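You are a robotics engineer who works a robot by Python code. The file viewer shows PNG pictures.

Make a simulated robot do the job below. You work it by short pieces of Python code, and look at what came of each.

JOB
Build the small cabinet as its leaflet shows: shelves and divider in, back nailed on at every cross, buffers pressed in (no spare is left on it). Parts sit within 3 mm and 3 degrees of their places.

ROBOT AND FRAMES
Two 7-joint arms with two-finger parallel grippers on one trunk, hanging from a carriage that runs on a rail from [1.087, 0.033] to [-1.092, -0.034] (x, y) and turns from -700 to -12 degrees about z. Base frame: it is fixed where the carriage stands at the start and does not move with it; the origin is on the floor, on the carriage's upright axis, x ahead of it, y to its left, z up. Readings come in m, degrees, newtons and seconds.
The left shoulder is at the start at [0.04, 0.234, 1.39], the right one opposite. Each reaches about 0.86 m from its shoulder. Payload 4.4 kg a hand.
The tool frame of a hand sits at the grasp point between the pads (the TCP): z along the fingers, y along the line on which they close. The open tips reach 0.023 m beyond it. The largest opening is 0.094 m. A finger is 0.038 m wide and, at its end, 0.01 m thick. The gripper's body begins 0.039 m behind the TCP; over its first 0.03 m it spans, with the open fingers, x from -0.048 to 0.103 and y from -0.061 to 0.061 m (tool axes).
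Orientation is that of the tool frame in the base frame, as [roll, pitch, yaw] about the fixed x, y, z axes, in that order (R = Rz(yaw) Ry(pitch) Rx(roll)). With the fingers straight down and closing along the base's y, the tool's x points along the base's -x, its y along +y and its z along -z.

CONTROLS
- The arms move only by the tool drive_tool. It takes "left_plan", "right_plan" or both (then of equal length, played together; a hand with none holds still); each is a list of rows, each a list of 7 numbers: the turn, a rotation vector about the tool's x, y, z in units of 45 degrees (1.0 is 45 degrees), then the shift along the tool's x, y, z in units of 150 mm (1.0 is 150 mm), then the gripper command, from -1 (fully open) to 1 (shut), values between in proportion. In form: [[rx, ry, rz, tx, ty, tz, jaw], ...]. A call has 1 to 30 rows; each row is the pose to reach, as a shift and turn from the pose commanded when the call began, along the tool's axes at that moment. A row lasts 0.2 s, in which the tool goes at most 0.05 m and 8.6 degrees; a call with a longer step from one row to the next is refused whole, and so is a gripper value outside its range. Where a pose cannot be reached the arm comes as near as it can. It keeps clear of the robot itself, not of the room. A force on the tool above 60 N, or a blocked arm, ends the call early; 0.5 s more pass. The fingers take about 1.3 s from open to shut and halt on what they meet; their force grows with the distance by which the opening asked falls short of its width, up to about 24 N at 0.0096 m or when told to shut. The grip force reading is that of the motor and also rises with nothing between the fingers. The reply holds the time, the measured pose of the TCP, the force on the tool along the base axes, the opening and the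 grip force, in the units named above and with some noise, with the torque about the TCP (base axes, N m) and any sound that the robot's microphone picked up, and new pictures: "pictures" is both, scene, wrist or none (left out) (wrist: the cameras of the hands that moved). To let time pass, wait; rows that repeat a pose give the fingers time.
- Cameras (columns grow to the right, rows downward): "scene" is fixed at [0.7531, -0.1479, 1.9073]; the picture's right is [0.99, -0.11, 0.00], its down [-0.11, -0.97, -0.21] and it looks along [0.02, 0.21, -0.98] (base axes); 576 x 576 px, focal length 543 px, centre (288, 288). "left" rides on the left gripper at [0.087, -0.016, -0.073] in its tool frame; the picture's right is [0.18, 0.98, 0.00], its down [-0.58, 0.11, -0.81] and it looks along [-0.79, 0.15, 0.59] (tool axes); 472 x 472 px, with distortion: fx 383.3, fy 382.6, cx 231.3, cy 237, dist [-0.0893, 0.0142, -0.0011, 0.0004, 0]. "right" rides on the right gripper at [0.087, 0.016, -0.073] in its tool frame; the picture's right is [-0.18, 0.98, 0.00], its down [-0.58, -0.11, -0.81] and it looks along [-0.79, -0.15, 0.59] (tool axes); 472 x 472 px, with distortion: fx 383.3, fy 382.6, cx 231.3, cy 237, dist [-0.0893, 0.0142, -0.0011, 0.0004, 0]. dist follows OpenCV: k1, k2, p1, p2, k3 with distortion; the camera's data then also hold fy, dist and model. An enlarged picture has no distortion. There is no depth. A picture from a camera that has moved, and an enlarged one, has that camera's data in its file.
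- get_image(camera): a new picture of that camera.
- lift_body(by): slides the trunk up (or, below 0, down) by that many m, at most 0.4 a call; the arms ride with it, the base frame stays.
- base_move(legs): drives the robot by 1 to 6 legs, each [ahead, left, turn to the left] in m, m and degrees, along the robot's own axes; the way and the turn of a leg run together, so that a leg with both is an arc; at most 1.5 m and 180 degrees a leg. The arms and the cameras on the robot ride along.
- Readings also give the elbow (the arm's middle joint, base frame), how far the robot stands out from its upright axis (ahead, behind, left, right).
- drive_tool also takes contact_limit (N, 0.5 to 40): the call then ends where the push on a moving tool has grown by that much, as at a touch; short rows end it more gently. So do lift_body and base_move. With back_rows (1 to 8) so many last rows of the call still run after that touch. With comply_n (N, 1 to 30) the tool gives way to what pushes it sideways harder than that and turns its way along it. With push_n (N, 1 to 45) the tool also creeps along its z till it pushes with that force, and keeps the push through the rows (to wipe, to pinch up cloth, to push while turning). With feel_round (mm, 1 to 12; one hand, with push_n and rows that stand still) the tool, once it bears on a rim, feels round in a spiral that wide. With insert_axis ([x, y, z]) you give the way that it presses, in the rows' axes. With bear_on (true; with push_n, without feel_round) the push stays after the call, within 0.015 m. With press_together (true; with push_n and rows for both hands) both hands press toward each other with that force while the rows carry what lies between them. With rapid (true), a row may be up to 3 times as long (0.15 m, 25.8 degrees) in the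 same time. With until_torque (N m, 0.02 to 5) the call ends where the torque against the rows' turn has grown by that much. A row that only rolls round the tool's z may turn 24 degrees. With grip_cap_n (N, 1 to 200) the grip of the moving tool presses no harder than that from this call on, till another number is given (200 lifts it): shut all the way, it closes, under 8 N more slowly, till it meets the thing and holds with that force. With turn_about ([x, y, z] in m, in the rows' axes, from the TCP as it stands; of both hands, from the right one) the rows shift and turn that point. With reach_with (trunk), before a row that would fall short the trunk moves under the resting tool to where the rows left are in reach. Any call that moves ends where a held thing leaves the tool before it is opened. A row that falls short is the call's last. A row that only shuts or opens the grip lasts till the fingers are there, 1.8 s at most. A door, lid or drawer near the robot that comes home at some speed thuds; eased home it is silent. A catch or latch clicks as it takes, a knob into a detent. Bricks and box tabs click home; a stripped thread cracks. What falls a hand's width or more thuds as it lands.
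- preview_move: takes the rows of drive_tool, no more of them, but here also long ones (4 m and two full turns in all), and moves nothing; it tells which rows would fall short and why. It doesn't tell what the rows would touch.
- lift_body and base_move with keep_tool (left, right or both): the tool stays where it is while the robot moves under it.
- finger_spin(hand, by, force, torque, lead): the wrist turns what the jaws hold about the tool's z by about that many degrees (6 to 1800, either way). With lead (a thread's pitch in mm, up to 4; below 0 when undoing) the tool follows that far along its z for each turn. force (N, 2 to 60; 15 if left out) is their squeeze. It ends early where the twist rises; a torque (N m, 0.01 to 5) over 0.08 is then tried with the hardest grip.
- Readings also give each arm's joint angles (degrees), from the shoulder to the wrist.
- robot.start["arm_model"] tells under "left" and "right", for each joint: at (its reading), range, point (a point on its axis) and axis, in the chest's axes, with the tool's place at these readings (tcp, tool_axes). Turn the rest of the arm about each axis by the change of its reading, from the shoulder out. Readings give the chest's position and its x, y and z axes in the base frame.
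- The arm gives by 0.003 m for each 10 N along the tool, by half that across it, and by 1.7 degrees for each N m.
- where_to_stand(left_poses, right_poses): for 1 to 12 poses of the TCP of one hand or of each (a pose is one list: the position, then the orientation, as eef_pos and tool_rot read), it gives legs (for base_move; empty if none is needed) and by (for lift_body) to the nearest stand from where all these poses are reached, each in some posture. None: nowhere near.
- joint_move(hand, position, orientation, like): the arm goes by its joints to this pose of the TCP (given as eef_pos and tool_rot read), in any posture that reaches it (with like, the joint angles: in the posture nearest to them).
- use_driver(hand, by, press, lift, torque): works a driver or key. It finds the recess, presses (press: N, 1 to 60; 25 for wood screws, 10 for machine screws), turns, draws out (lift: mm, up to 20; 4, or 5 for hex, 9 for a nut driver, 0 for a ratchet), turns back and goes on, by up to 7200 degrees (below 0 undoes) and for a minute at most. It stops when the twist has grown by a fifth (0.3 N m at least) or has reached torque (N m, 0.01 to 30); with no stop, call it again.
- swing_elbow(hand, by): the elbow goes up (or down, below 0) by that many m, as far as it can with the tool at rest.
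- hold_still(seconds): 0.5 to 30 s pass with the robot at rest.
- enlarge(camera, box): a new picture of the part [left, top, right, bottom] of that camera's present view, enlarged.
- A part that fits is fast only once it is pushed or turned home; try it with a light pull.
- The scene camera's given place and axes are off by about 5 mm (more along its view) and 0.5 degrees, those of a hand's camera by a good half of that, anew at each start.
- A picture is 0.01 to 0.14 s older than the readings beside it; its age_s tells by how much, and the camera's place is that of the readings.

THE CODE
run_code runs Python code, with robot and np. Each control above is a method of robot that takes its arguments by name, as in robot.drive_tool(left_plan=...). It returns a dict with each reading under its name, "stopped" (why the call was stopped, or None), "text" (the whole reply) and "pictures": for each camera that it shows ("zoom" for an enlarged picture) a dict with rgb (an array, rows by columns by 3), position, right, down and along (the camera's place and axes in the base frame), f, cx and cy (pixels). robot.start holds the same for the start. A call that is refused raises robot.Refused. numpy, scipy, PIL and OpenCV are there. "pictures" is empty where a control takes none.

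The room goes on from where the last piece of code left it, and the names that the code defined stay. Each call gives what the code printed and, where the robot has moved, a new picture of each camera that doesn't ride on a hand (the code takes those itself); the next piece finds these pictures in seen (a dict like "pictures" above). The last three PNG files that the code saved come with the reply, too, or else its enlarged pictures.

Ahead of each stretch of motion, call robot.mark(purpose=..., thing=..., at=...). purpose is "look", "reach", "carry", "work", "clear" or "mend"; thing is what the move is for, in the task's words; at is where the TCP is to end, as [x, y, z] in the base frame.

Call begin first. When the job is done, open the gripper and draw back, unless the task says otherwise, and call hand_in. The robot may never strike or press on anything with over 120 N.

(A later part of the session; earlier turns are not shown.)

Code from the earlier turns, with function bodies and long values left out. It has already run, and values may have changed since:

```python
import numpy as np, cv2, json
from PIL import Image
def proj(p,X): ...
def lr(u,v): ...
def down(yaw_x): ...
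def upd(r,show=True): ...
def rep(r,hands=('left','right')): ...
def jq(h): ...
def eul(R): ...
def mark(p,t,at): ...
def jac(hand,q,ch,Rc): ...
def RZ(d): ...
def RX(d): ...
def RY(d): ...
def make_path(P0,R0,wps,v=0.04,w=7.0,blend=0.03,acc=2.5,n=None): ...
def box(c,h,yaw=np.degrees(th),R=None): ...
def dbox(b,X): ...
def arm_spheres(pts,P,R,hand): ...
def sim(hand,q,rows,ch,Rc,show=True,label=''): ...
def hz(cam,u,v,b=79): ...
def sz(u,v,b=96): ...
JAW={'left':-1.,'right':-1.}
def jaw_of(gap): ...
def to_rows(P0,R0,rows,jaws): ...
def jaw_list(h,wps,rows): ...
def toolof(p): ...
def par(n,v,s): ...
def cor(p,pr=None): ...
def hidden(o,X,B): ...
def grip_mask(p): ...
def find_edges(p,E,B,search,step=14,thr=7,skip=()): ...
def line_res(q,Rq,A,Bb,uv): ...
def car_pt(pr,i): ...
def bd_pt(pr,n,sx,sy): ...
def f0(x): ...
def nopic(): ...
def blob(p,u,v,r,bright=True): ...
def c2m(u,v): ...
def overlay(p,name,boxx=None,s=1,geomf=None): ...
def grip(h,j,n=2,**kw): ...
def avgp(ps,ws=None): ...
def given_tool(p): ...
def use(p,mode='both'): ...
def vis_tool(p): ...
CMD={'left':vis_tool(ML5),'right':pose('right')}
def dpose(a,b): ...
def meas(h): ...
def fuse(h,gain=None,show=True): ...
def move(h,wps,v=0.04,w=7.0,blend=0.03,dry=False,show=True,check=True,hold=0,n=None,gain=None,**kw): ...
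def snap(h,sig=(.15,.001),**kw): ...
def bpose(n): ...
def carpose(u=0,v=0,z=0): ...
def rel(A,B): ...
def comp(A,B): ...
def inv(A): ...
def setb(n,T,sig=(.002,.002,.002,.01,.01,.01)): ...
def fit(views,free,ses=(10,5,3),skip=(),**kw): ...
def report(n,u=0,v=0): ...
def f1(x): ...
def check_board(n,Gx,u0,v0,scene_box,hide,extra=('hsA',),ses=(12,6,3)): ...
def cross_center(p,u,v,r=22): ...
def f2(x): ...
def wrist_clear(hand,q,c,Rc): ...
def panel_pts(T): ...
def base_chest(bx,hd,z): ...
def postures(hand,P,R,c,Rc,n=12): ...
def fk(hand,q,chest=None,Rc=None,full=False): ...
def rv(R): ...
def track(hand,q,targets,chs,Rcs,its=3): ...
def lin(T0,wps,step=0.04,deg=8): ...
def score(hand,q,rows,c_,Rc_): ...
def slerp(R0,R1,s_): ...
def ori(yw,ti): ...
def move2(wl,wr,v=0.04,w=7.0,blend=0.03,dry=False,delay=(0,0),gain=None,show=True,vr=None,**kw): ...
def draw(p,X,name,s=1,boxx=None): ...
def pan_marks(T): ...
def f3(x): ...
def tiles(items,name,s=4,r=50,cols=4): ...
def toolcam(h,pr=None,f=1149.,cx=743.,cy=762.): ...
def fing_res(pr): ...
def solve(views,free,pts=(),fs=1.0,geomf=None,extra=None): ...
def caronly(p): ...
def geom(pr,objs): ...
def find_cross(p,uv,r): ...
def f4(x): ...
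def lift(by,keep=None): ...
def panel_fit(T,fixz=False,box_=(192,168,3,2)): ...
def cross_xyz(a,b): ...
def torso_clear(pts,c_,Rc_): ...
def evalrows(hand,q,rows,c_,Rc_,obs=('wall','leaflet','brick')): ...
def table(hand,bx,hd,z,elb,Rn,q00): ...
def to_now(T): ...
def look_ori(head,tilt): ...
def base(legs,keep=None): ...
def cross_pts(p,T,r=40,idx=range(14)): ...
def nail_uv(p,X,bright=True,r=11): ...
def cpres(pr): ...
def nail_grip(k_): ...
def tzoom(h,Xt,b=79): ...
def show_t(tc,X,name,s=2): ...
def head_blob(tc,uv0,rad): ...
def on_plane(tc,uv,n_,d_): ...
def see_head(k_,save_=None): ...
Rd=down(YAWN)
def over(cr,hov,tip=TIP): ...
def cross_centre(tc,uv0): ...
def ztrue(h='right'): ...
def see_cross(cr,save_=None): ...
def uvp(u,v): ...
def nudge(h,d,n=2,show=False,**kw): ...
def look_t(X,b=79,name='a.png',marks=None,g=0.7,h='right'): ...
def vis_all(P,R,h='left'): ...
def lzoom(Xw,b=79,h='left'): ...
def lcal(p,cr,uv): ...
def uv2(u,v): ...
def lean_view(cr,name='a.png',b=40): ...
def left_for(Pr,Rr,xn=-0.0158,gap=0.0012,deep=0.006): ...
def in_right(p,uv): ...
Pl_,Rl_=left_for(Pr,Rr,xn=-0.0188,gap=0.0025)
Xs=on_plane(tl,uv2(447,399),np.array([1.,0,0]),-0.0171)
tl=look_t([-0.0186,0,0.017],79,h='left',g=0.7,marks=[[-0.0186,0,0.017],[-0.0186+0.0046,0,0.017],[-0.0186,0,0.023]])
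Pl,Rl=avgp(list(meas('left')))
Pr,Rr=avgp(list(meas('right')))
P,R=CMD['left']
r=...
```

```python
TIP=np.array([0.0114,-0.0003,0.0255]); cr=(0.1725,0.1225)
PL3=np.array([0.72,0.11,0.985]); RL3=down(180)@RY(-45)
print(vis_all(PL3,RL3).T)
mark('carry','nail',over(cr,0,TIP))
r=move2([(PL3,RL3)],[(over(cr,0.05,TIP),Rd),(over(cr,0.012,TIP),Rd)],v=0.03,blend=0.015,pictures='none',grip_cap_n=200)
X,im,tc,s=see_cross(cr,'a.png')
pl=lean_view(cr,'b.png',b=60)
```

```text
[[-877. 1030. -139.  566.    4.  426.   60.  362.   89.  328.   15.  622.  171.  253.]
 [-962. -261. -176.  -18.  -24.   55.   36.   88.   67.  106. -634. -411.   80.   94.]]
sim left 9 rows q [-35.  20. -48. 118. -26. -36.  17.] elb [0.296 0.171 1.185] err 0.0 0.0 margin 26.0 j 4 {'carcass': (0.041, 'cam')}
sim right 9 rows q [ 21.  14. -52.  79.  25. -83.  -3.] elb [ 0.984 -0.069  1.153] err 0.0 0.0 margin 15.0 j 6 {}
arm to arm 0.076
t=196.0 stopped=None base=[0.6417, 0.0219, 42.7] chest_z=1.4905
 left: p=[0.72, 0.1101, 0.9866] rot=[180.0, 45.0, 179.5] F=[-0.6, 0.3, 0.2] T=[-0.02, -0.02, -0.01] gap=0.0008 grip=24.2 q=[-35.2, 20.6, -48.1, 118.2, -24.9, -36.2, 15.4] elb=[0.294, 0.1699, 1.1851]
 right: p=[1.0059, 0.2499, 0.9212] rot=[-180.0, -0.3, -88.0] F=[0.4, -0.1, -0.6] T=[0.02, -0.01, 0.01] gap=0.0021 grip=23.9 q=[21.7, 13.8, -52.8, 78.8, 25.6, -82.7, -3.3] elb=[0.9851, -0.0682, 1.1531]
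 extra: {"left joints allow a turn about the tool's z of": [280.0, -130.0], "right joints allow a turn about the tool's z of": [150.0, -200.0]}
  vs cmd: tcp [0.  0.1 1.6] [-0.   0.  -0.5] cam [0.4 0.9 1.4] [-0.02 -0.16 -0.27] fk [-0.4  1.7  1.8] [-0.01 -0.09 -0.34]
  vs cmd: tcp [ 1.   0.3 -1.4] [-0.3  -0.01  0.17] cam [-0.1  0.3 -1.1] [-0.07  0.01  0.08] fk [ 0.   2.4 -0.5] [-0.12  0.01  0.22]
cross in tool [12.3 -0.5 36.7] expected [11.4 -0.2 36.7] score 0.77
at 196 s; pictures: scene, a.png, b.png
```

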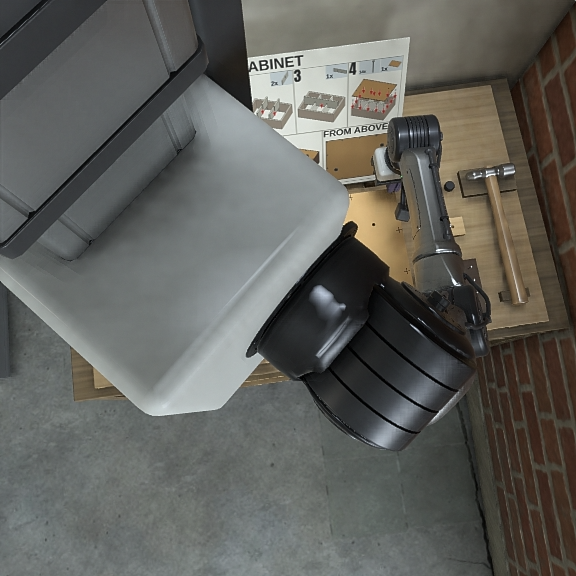

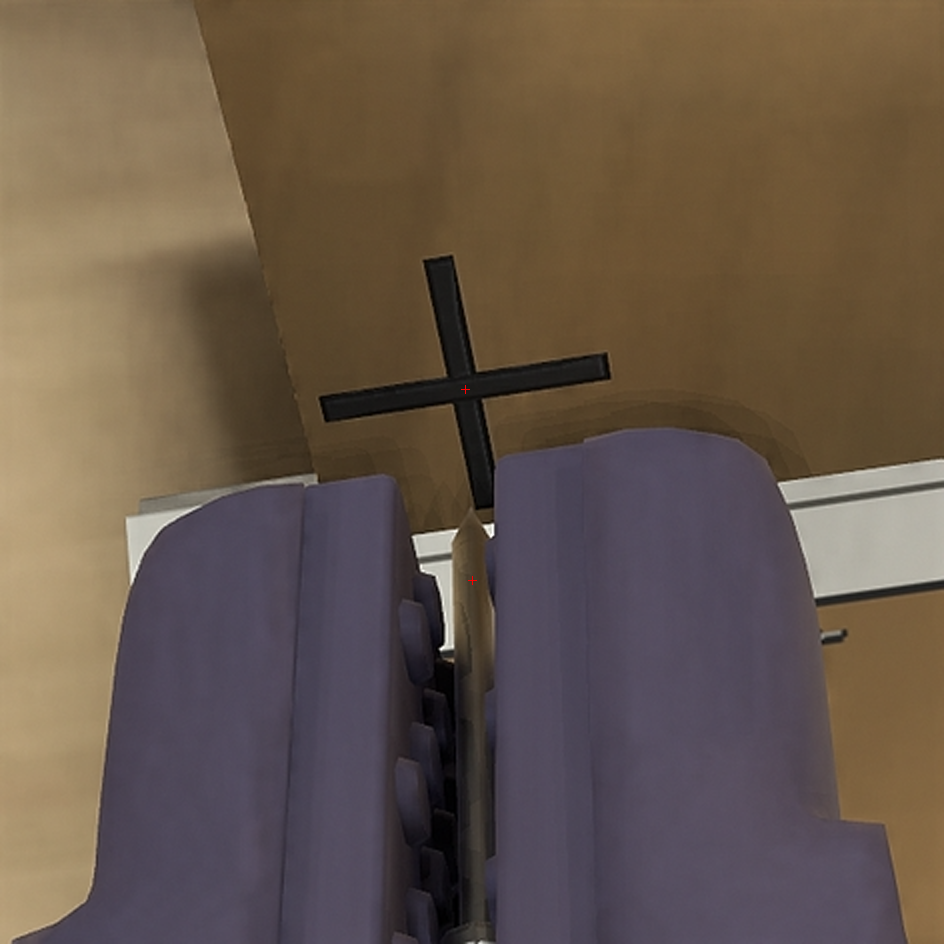

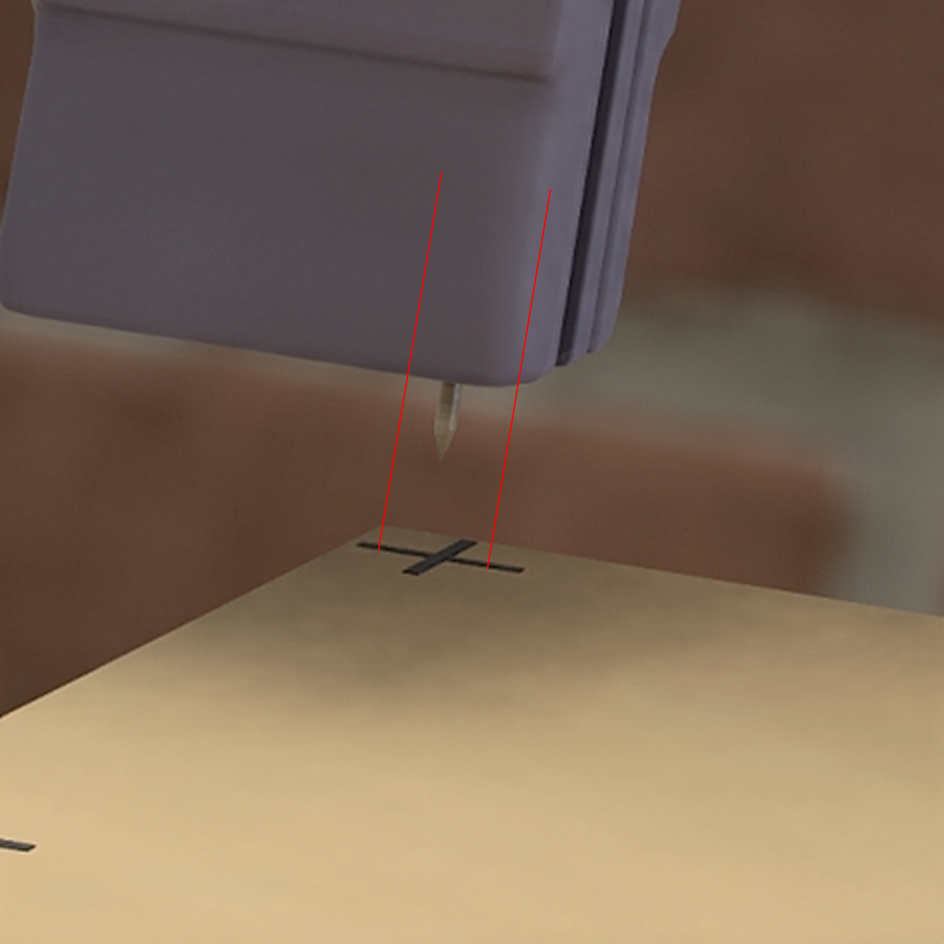

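```python
TIP=on_plane(tc,uv2(472,510),np.array([0,0,1.]),0.0297); print(TIP*1000)
P,R=CMD['right']; d=R@np.r_[(X-TIP)[:2]*0.75,0]
r=move('right',[(P+d+[0,0,-0.004],R),(P+d+[0,0,-0.010],R)],n=5,blend=0.002,check=False,contact_limit=3,pictures='none')
tc=look_t([0.012,0,0.018],118,marks=[[0.0115,-0.0002,0.0297],[0.0115,-0.0002,0.0035]],g=0.8)
pl=lean_view(cr,'b.png',b=40)
```

```text
[11.5076 -0.3031 29.7   ]
t=197.6 stopped=stopped in row 5 (right hand): the force on the tool changed by as much as was asked; the commanded pose now lies on the row's line, as far along as the tool got base=[0.6417, 0.0219, 42.7] chest_z=1.4905
 right: p=[1.007, 0.2488, 0.9164] rot=[-180.0, -0.3, -88.0] F=[-0.1, 0.5, -0.4] T=[0.01, 0.01, -0.01] gap=0.0021 grip=24.3 q=[21.7, 13.5, -52.8, 77.3, 25.5, -81.6, -3.7] elb=[0.9825, -0.0676, 1.1529]
 extra: {"right joints allow a turn about the tool's z of": [150.0, -200.0], 'stopped in row 5 (right hand)': "the force on the tool changed by as much as was asked; the commanded pose now lies on the row's line, as far along as the tool got"}
  vs cmd: tcp [ 1.8 -0.3  4.6] [-0.26 -0.01  0.15] cam [0.6 1.1 3. ] [-0.11 -0.02  0.02] fk [1.2 2.7 3.6] [-0.13  0.02  0.08]
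at 198 s; pictures: scene, a.png, b.png
```

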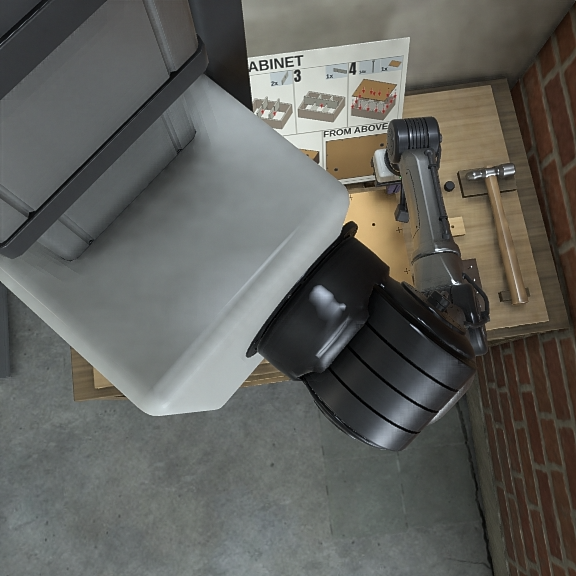

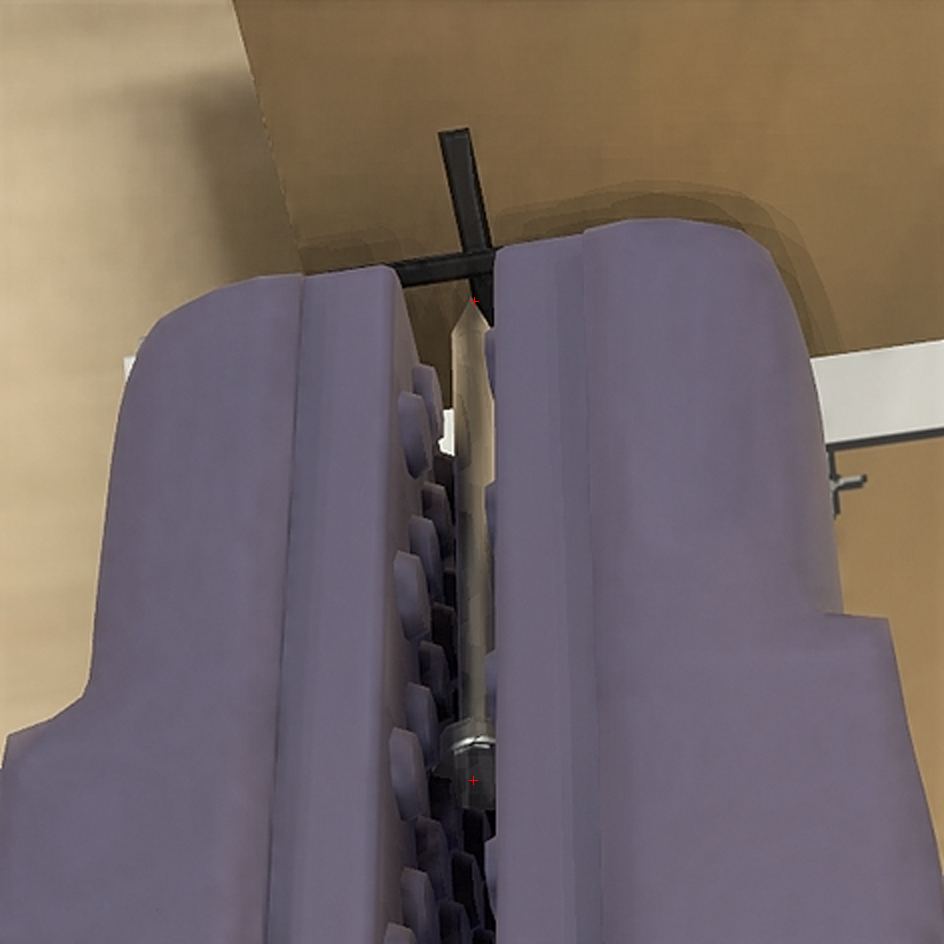

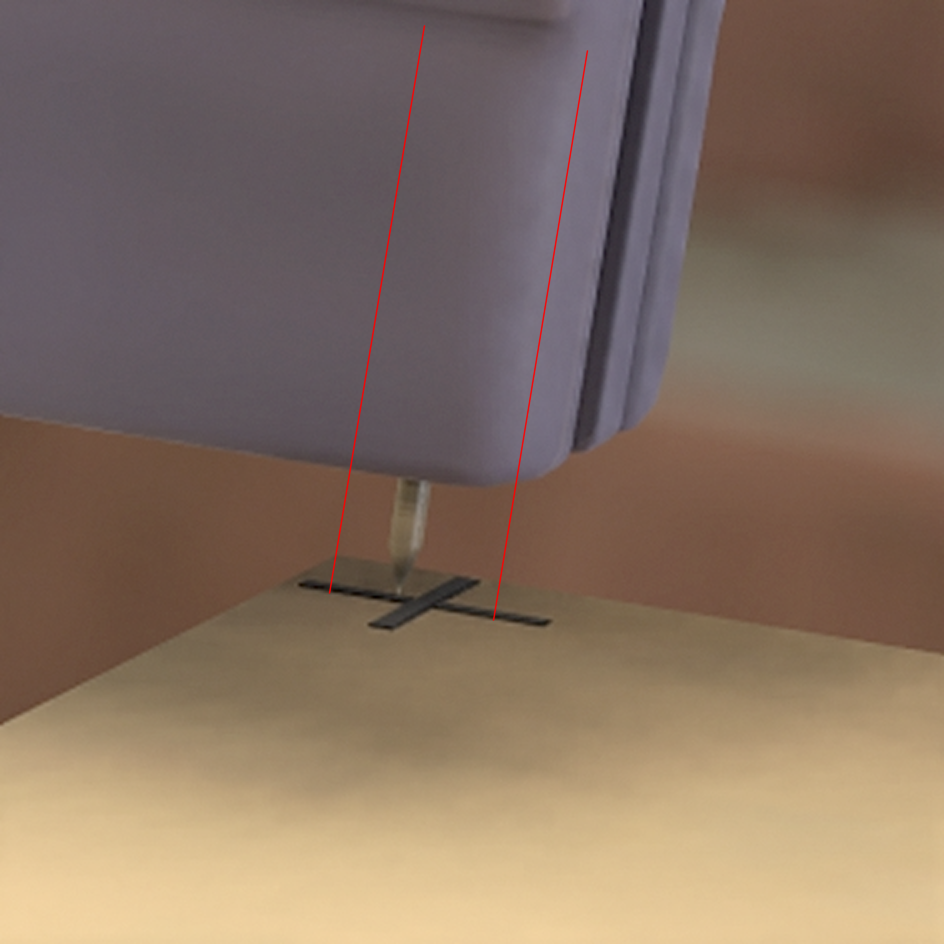

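```python
mark('work','nail',CMD['right'][0]-[0,0,0.003])
r=nudge('right',[2.6,1.2,8.6],n=4,hold=2,show=True)
tc=look_t([0.012,0,0.018],118,marks=[[0.0115,-0.0002,0.0297],[0.0115,-0.0002,0.0035]],g=0.8)
pl=lean_view(cr,'b.png',b=40)
```

```text
t=198.9 stopped=None base=[0.6417, 0.0219, 42.7] chest_z=1.4905
 right: p=[1.0066, 0.2495, 0.9142] rot=[-180.0, -0.2, -88.0] F=[-0.6, -0.2, 15.0] T=[-0.13, 0.02, 0.03] gap=0.0021 grip=24.2 q=[21.6, 13.5, -52.8, 77.1, 25.4, -81.2, -3.8] elb=[0.9825, -0.0676, 1.1529]
 extra: {'left_mean force': [-0.21, 0.12, -0.2], 'right_mean force': [0.31, 0.69, 15.58], "right joints allow a turn about the tool's z of": [150.0, -200.0]}
  vs cmd: tcp [1.3 2.7 7.2] [0.02 0.01 0.06] cam [1.4 2.8 7.3] [ 0.21 -0.04  0.02] fk [2.  5.2 7. ] [ 0.23 -0.05  0.02]
at 199 s; pictures: scene, a.png, b.png
```

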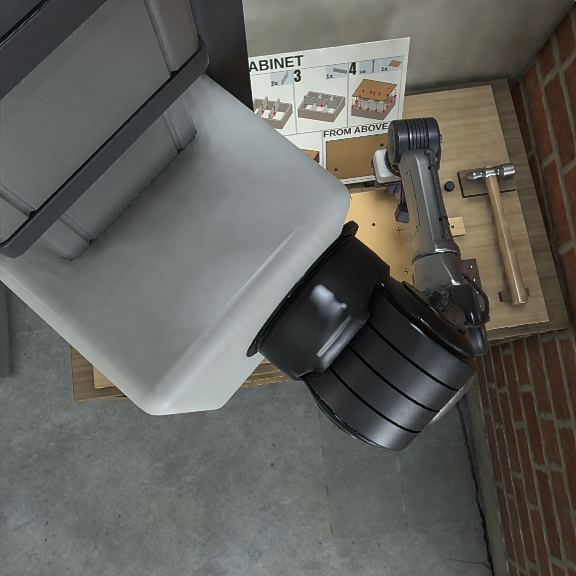

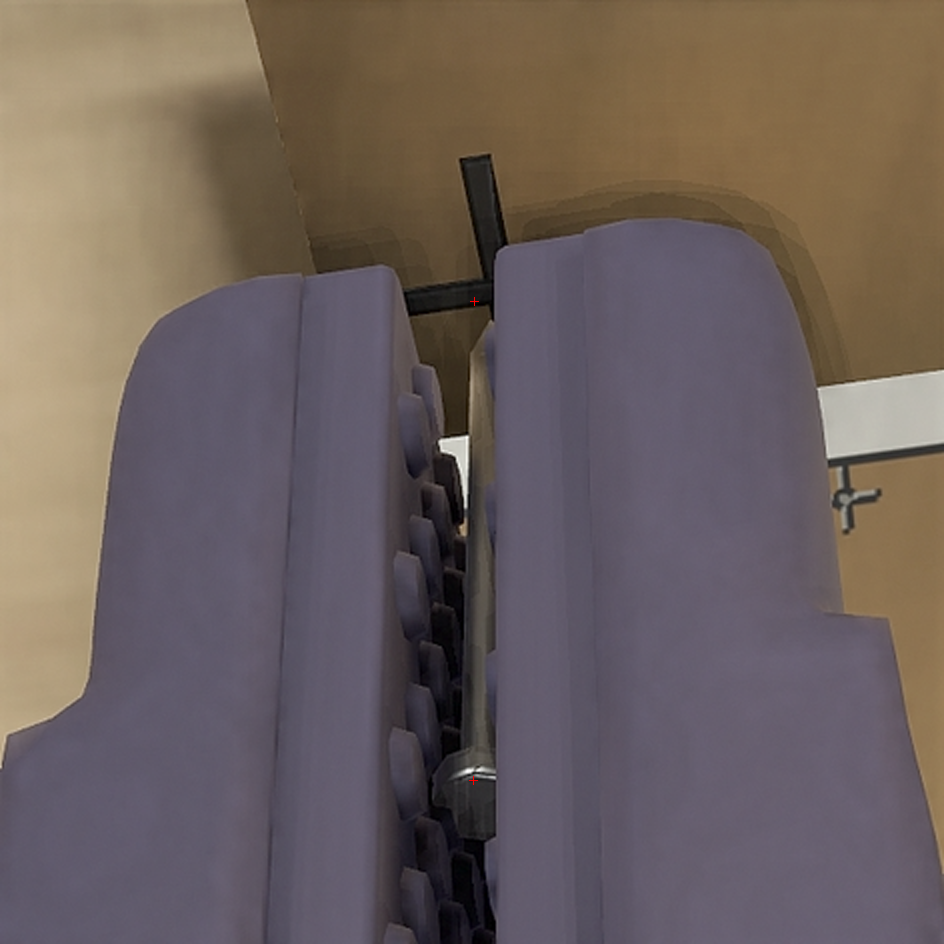

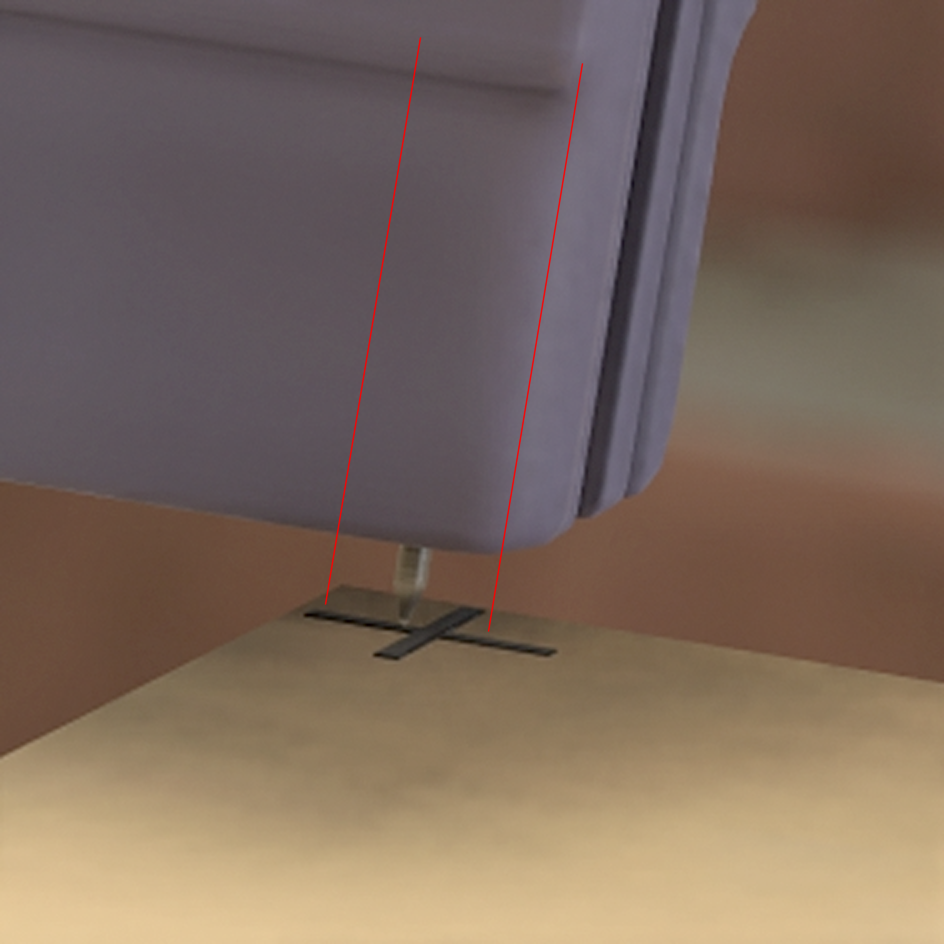

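```python
MK=[[0.0115,-0.0002,0.0282],[0.0115,-0.0002,0.002]]
r=nudge('right',[0,1.0,0],n=2,hold=2,show=True)
tc=look_t([0.012,0,0.018],118,marks=MK,g=0.8)
pl=lean_view(cr,'b.png',b=40)
```

```text
t=199.8 stopped=None base=[0.6417, 0.0219, 42.7] chest_z=1.4905
 right: p=[1.0069, 0.2499, 0.9133] rot=[-179.9, -0.3, -88.0] F=[-0.3, 0.9, 14.6] T=[-0.19, 0.01, 0.0] gap=0.0021 grip=24.0 q=[21.5, 13.4, -52.9, 77.1, 25.3, -81.3, -3.7] elb=[0.9824, -0.0664, 1.1521]
 extra: {'left_mean force': [0.38, -0.46, 0.3], 'right_mean force': [-0.51, 0.14, 15.6], "right joints allow a turn about the tool's z of": [150.0, -200.0]}
  vs cmd: tcp [2.6 3.1 6.3] [-0.07 -0.09  0.06] cam [1.6 3.4 6.9] [ 0.22 -0.14  0.01] fk [1.2 4.9 6.3] [ 0.08 -0.01  0.07]
at 200 s; pictures: scene, a.png, b.png
```

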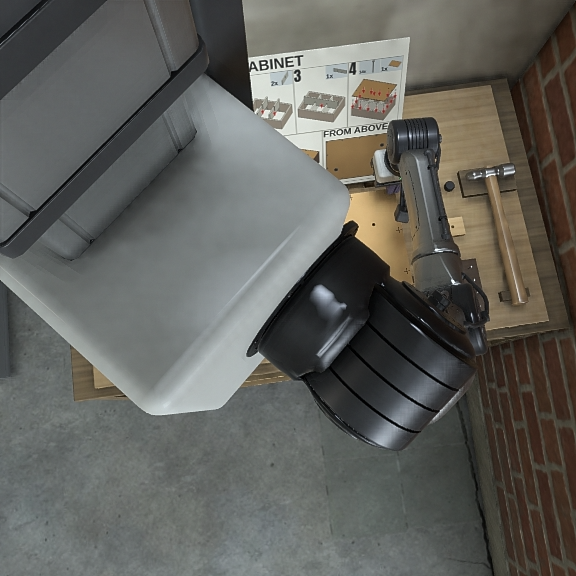

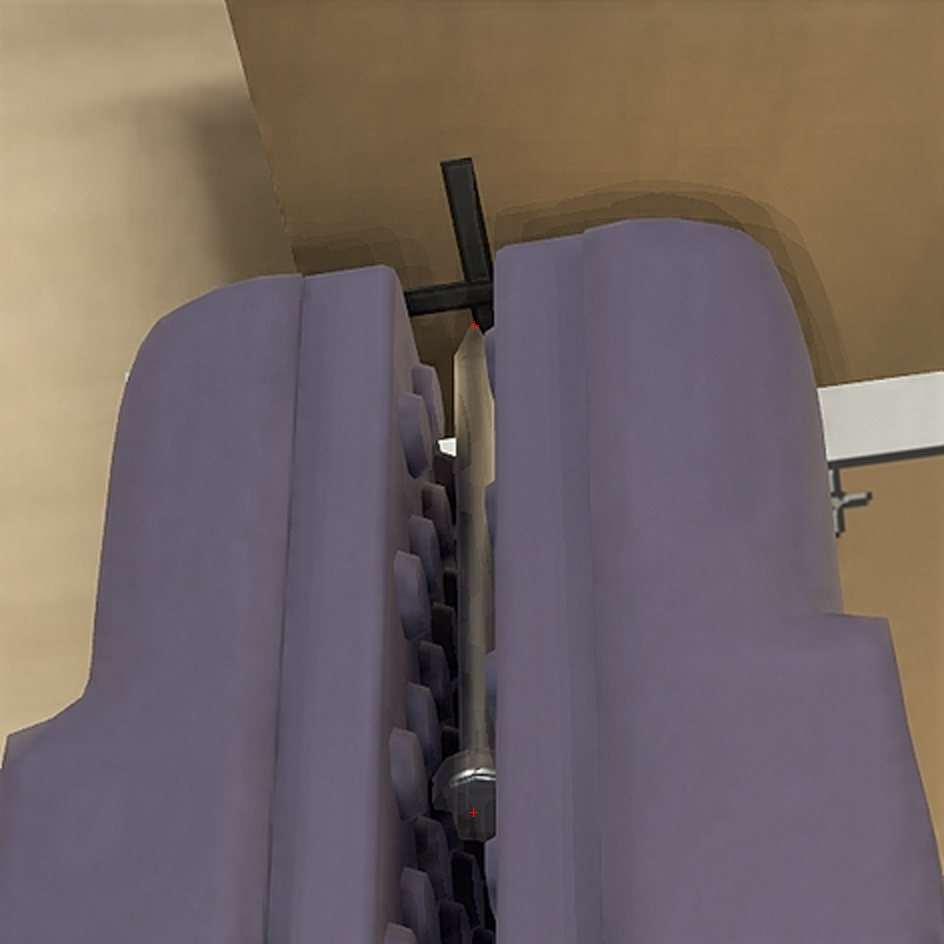

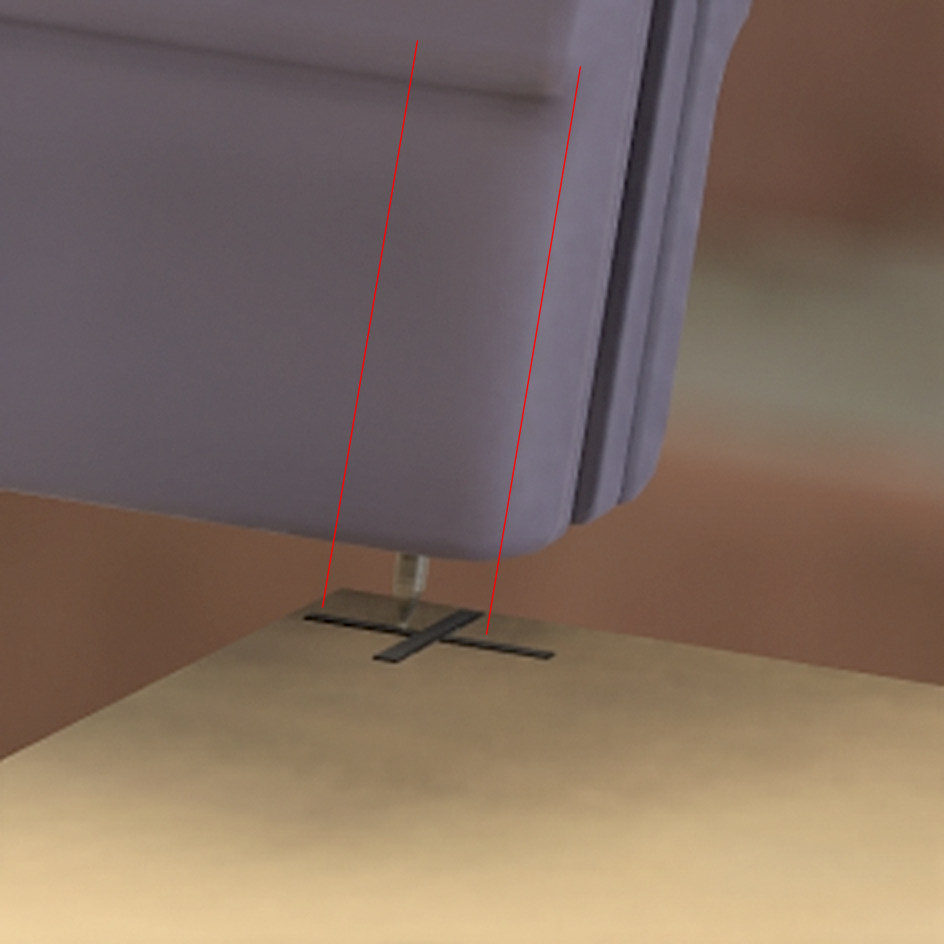

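```python
r=nudge('right',[0.4,0.3,1.6],n=2,hold=2,show=True)
tc=look_t([0.012,0,0.018],118,marks=MK,g=0.8)
pl=lean_view(cr,'b.png',b=40)
```

```text
t=200.8 stopped=None base=[0.6417, 0.0219, 42.7] chest_z=1.4905
 right: p=[1.007, 0.2494, 0.9123] rot=[-179.9, -0.2, -88.0] F=[0.4, -0.2, 15.0] T=[-0.15, -0.05, 0.01] gap=0.0021 grip=24.1 q=[21.4, 13.4, -52.9, 76.9, 25.2, -81.0, -3.8] elb=[0.9824, -0.0664, 1.1521]
 extra: {'left_mean force': [-0.02, 0.03, -0.11], 'right_mean force': [0.2, -0.28, 15.44], "right joints allow a turn about the tool's z of": [150.0, -200.0]}
  vs cmd: tcp [3.  3.  6.9] [ 0.03 -0.09  0.06] cam [1.4 3.4 6.2] [ 0.11 -0.2   0.01] fk [1.7 4.6 6.3] [ 0.13 -0.06  0.1 ]
at 201 s; pictures: scene, a.png, b.png
```

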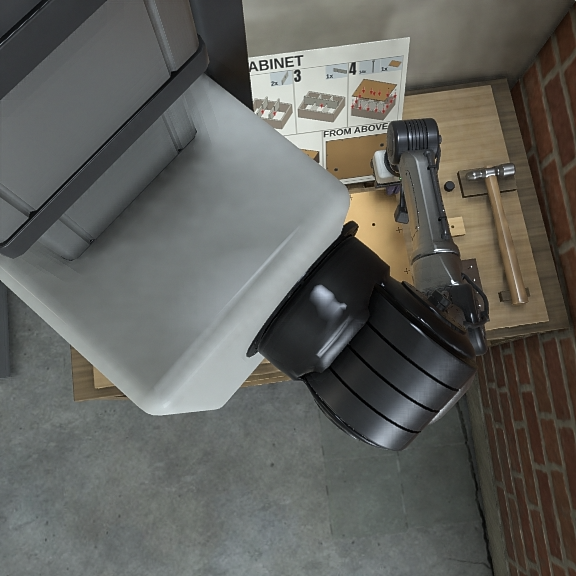

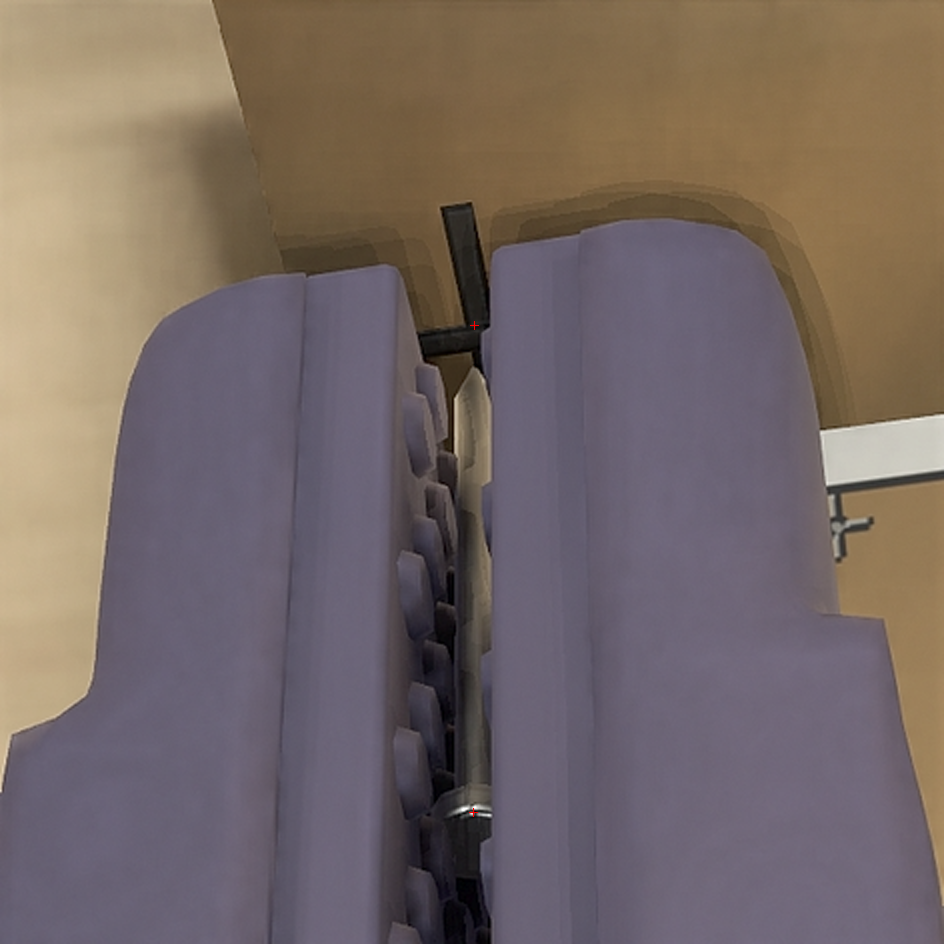

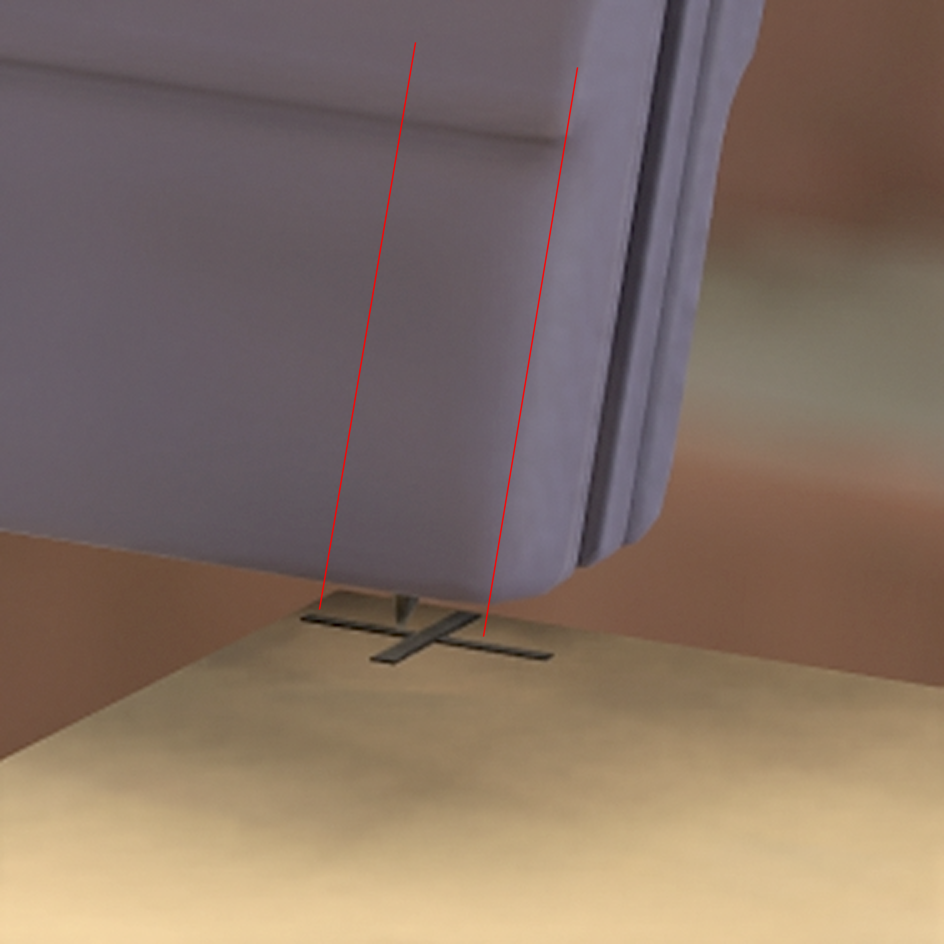

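```python
def both_views(cr,zc=0.015,b=118,marks=None):
    tc=tzoom('right',np.array([0.012,0,zc]),b); a=np.clip((tc['rgb']/255.)**0.8*255,0,255).astype(np.uint8)
    a=cv2.resize(a,None,fx=2,fy=2,interpolation=cv2.INTER_CUBIC)[:,380:580]
    p=lzoom(cross_xyz(*cr)+[0,0,0.003],40); b_=cv2.resize(np.clip((p['rgb']/255.)**0.7*255,0,255).astype(np.uint8),None,fx=2,fy=2,interpolation=cv2.INTER_CUBIC)[::-1,::-1]
    u,v=943-proj(p,cross_xyz(*cr))[0]*2; u,v=int(u),int(v)
    return np.vstack([a,b_[v-140:v+60,u-110:u+90]])
def strip(ims,name='a.png'): Image.fromarray(np.hstack(ims)).save(name)
ims=[both_views(cr)]
r=nudge('right',[-3.3,-2.0,-6.9],n=4,hold=2); print(r['right_mean force'],r['right_eef_pos']); ims.append(both_views(cr))
mark('mend','nail',CMD['right'][0]+[0,0,0.004])
r=nudge('right',[0,0,-4.0],n=2,hold=2,show=True); ims.append(both_views(cr))
strip(ims)
```

```text
[0.1, -0.04, -0.05] [1.0068, 0.2508, 0.9123]
t=203.0 stopped=None base=[0.6417, 0.0219, 42.7] chest_z=1.4905
 right: p=[1.0062, 0.25, 0.917] rot=[179.9, -0.3, -88.0] F=[0.4, -0.5, -0.1] T=[0.0, -0.01, 0.02] gap=0.0018 grip=23.8 q=[21.6, 13.6, -52.7, 77.9, 25.5, -82.0, -3.6] elb=[0.9841, -0.0694, 1.1505]
 extra: {'left_mean force': [-0.35, -0.23, 0.1], 'right_mean force': [-0.43, 0.33, -0.19], "right joints allow a turn about the tool's z of": [150.0, -200.0]}
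  vs cmd: tcp [0.3 0.2 0.7] [-0.08  0.1   0.06] cam [0.9 0.3 0.5] [ 0.17 -0.01 -0.1 ] fk [-0.4  1.9  1.4] [0.1  0.08 0.02]
at 203 s; pictures: scene, a.png
```

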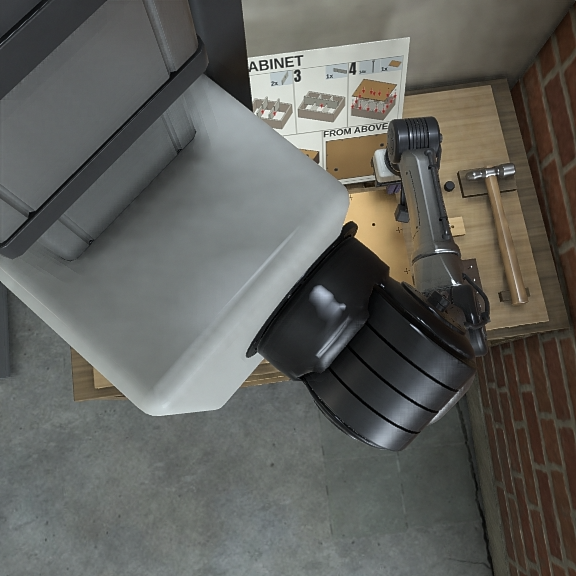

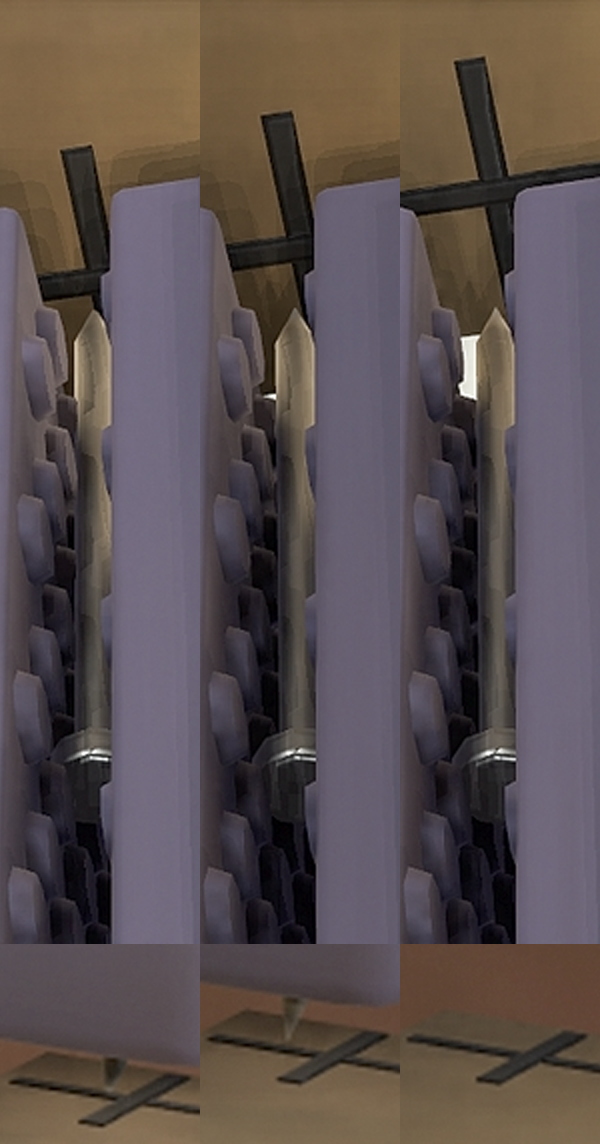

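```python
TIP=np.array([0.0106,-0.0002,0.0262])
X,im,tc,s=see_cross(cr,None)
P,R=CMD['right']; d=R@np.r_[(X-TIP)[:2]*0.9,0]; print(X-TIP)
mark('work','nail',P+d-[0,0,0.006])
r=move('right',[(P+d+[0,0,-0.002],R),(P+d+[0,0,-0.008],R)],n=5,blend=0.001,check=False,contact_limit=3,pictures='none',show=False)
ims=[both_views(cr)]; print(r['stopped'] is not None,r['right_eef_pos'])
r=nudge('right',[0.6,1.0,4.0],n=2,hold=2); print(r['right_mean force'],r['right_eef_pos']); ims.append(both_views(cr))
strip(ims)
```

```text
cross in tool [12.4  0.  31.9] expected [11.4  0.7 31.9] score 0.61
[0.0018 0.0002 0.0057]
True [1.0074, 0.2488, 0.9122]
[1.43, -1.05, 9.36] [1.007, 0.2489, 0.9119]
at 205 s; pictures: scene, a.png
```

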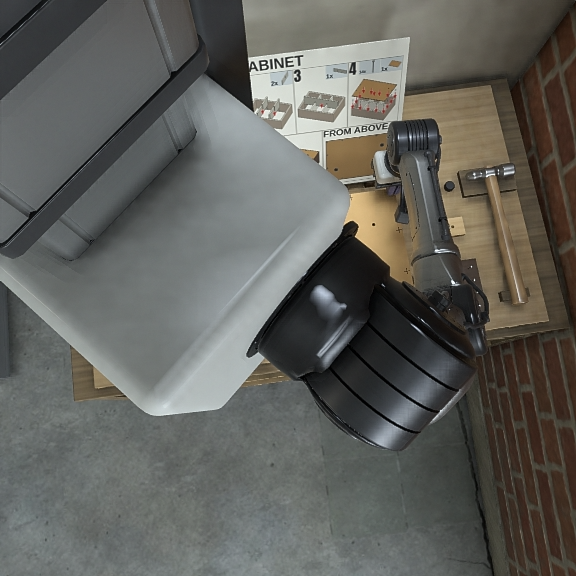

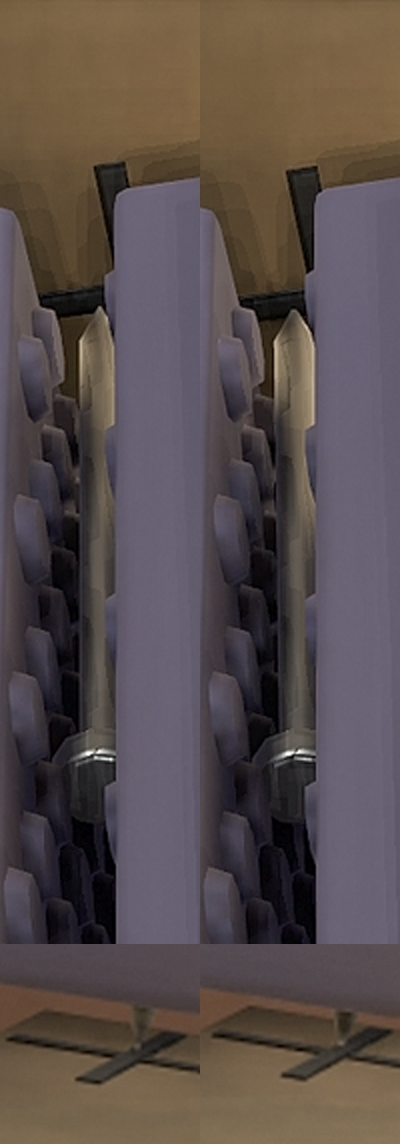

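```python
ims=[]
for i in range(2):
    r=nudge('right',[0.45,0.0,1.1],n=2,hold=2); print(r['right_mean force'],r['right_eef_pos'],r['right_finger_gap'],r['right_wrist_torque']); ims.append(both_views(cr))
strip(ims)
```

```text
[1.4, -0.38, 11.69] [1.0069, 0.2488, 0.9118] 0.0018 [-0.12, -0.05, 0.03]
[1.27, 0.74, 13.71] [1.0069, 0.2488, 0.9118] 0.0018 [-0.1, -0.06, -0.03]
at 207 s; pictures: scene, a.png
```

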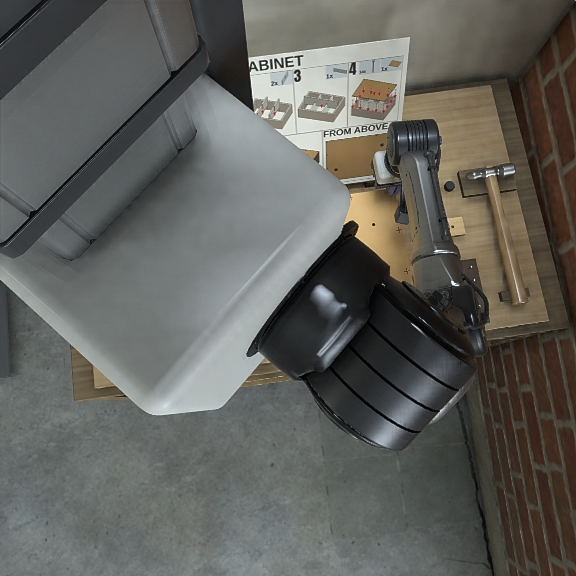

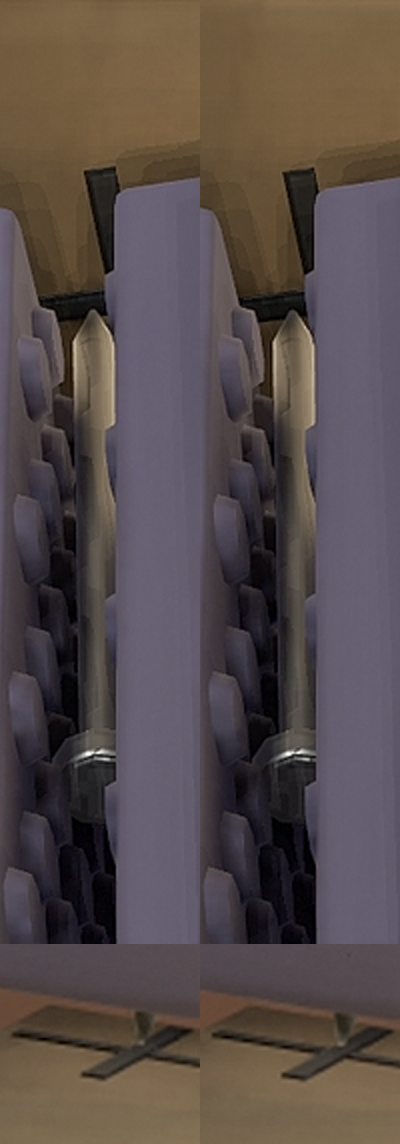

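```python
ims=[]
r=nudge('right',[0.1,-0.4,1.0],n=2,hold=2); print(r['right_mean force'],r['right_eef_pos'],r['right_finger_gap'],r['right_wrist_torque']); ims.append(both_views(cr))
strip(ims)
```

```text
[-0.28, 0.04, 15.64] [1.008, 0.2485, 0.9101] 0.0018 [-0.19, -0.01, 0.0]
at 208 s; pictures: scene, a.png
```

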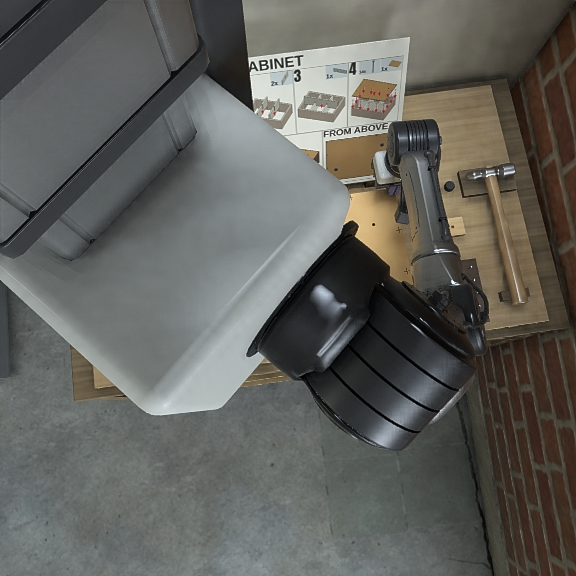

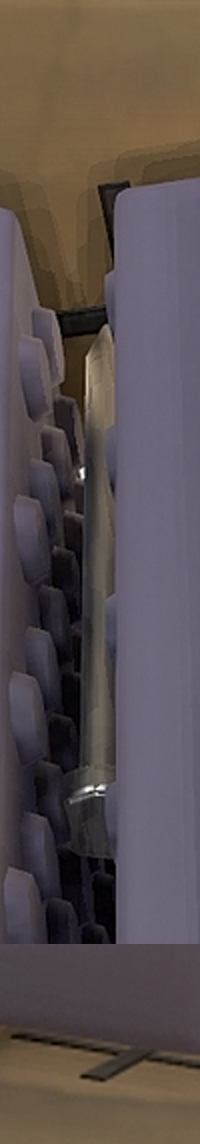

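```python
ims=[both_views(cr)]
r=robot.drive_tool(right_plan=[[0,0,0,0,0,0,1]]*4,grip_cap_n=19,pictures='none'); upd(r,False); rep(r,['right'])
ims.append(both_views(cr)); strip(ims)
```

```text
t=208.9 stopped=None base=[0.6417, 0.0219, 42.7] chest_z=1.4905
 right: p=[1.0079, 0.2485, 0.9101] rot=[-179.9, -0.1, -88.0] F=[-0.3, 0.2, 15.6] T=[-0.15, -0.03, 0.04] gap=0.0018 grip=23.8 q=[21.4, 13.4, -52.8, 76.5, 25.2, -80.7, -4.0] elb=[0.9811, -0.065, 1.152]
 extra: {'left_mean force': [0.16, -0.03, 0.17], 'right_mean force': [0.05, -0.08, 15.82], "right joints allow a turn about the tool's z of": [150.0, -200.0]}
at 209 s; pictures: scene, a.png
```

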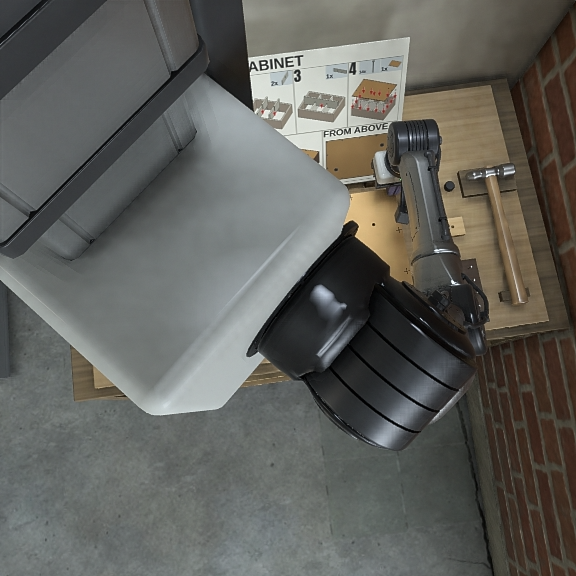

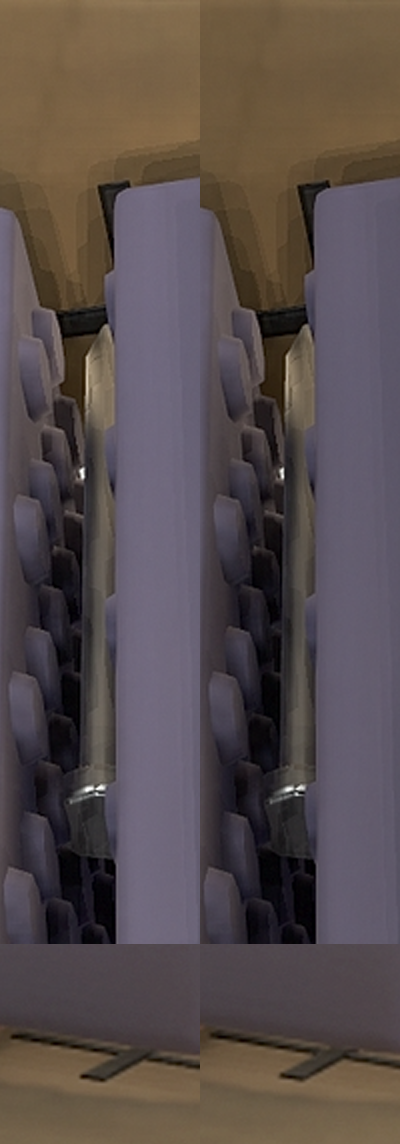

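```python
ims=[both_views(cr)]
r=robot.drive_tool(right_plan=[[0,0,0,0,0,0,1]]*4,grip_cap_n=13,pictures='none'); upd(r,False); rep(r,['right'])
ims.append(both_views(cr)); strip(ims)
```

```text
t=209.8 stopped=None base=[0.6417, 0.0219, 42.7] chest_z=1.4905
 right: p=[1.0066, 0.2477, 0.9084] rot=[-179.9, -0.1, -88.0] F=[-0.2, -0.4, 9.7] T=[-0.07, 0.01, 0.01] gap=0.0025 grip=13.1 q=[21.3, 13.5, -52.9, 76.4, 25.1, -80.4, -4.1] elb=[0.9816, -0.0702, 1.1521]
 extra: {'left_mean force': [-0.27, -0.01, 0.05], 'right_mean force': [-0.23, 0.03, 11.56], "right joints allow a turn about the tool's z of": [150.0, -200.0]}
at 210 s; pictures: scene, a.png
```

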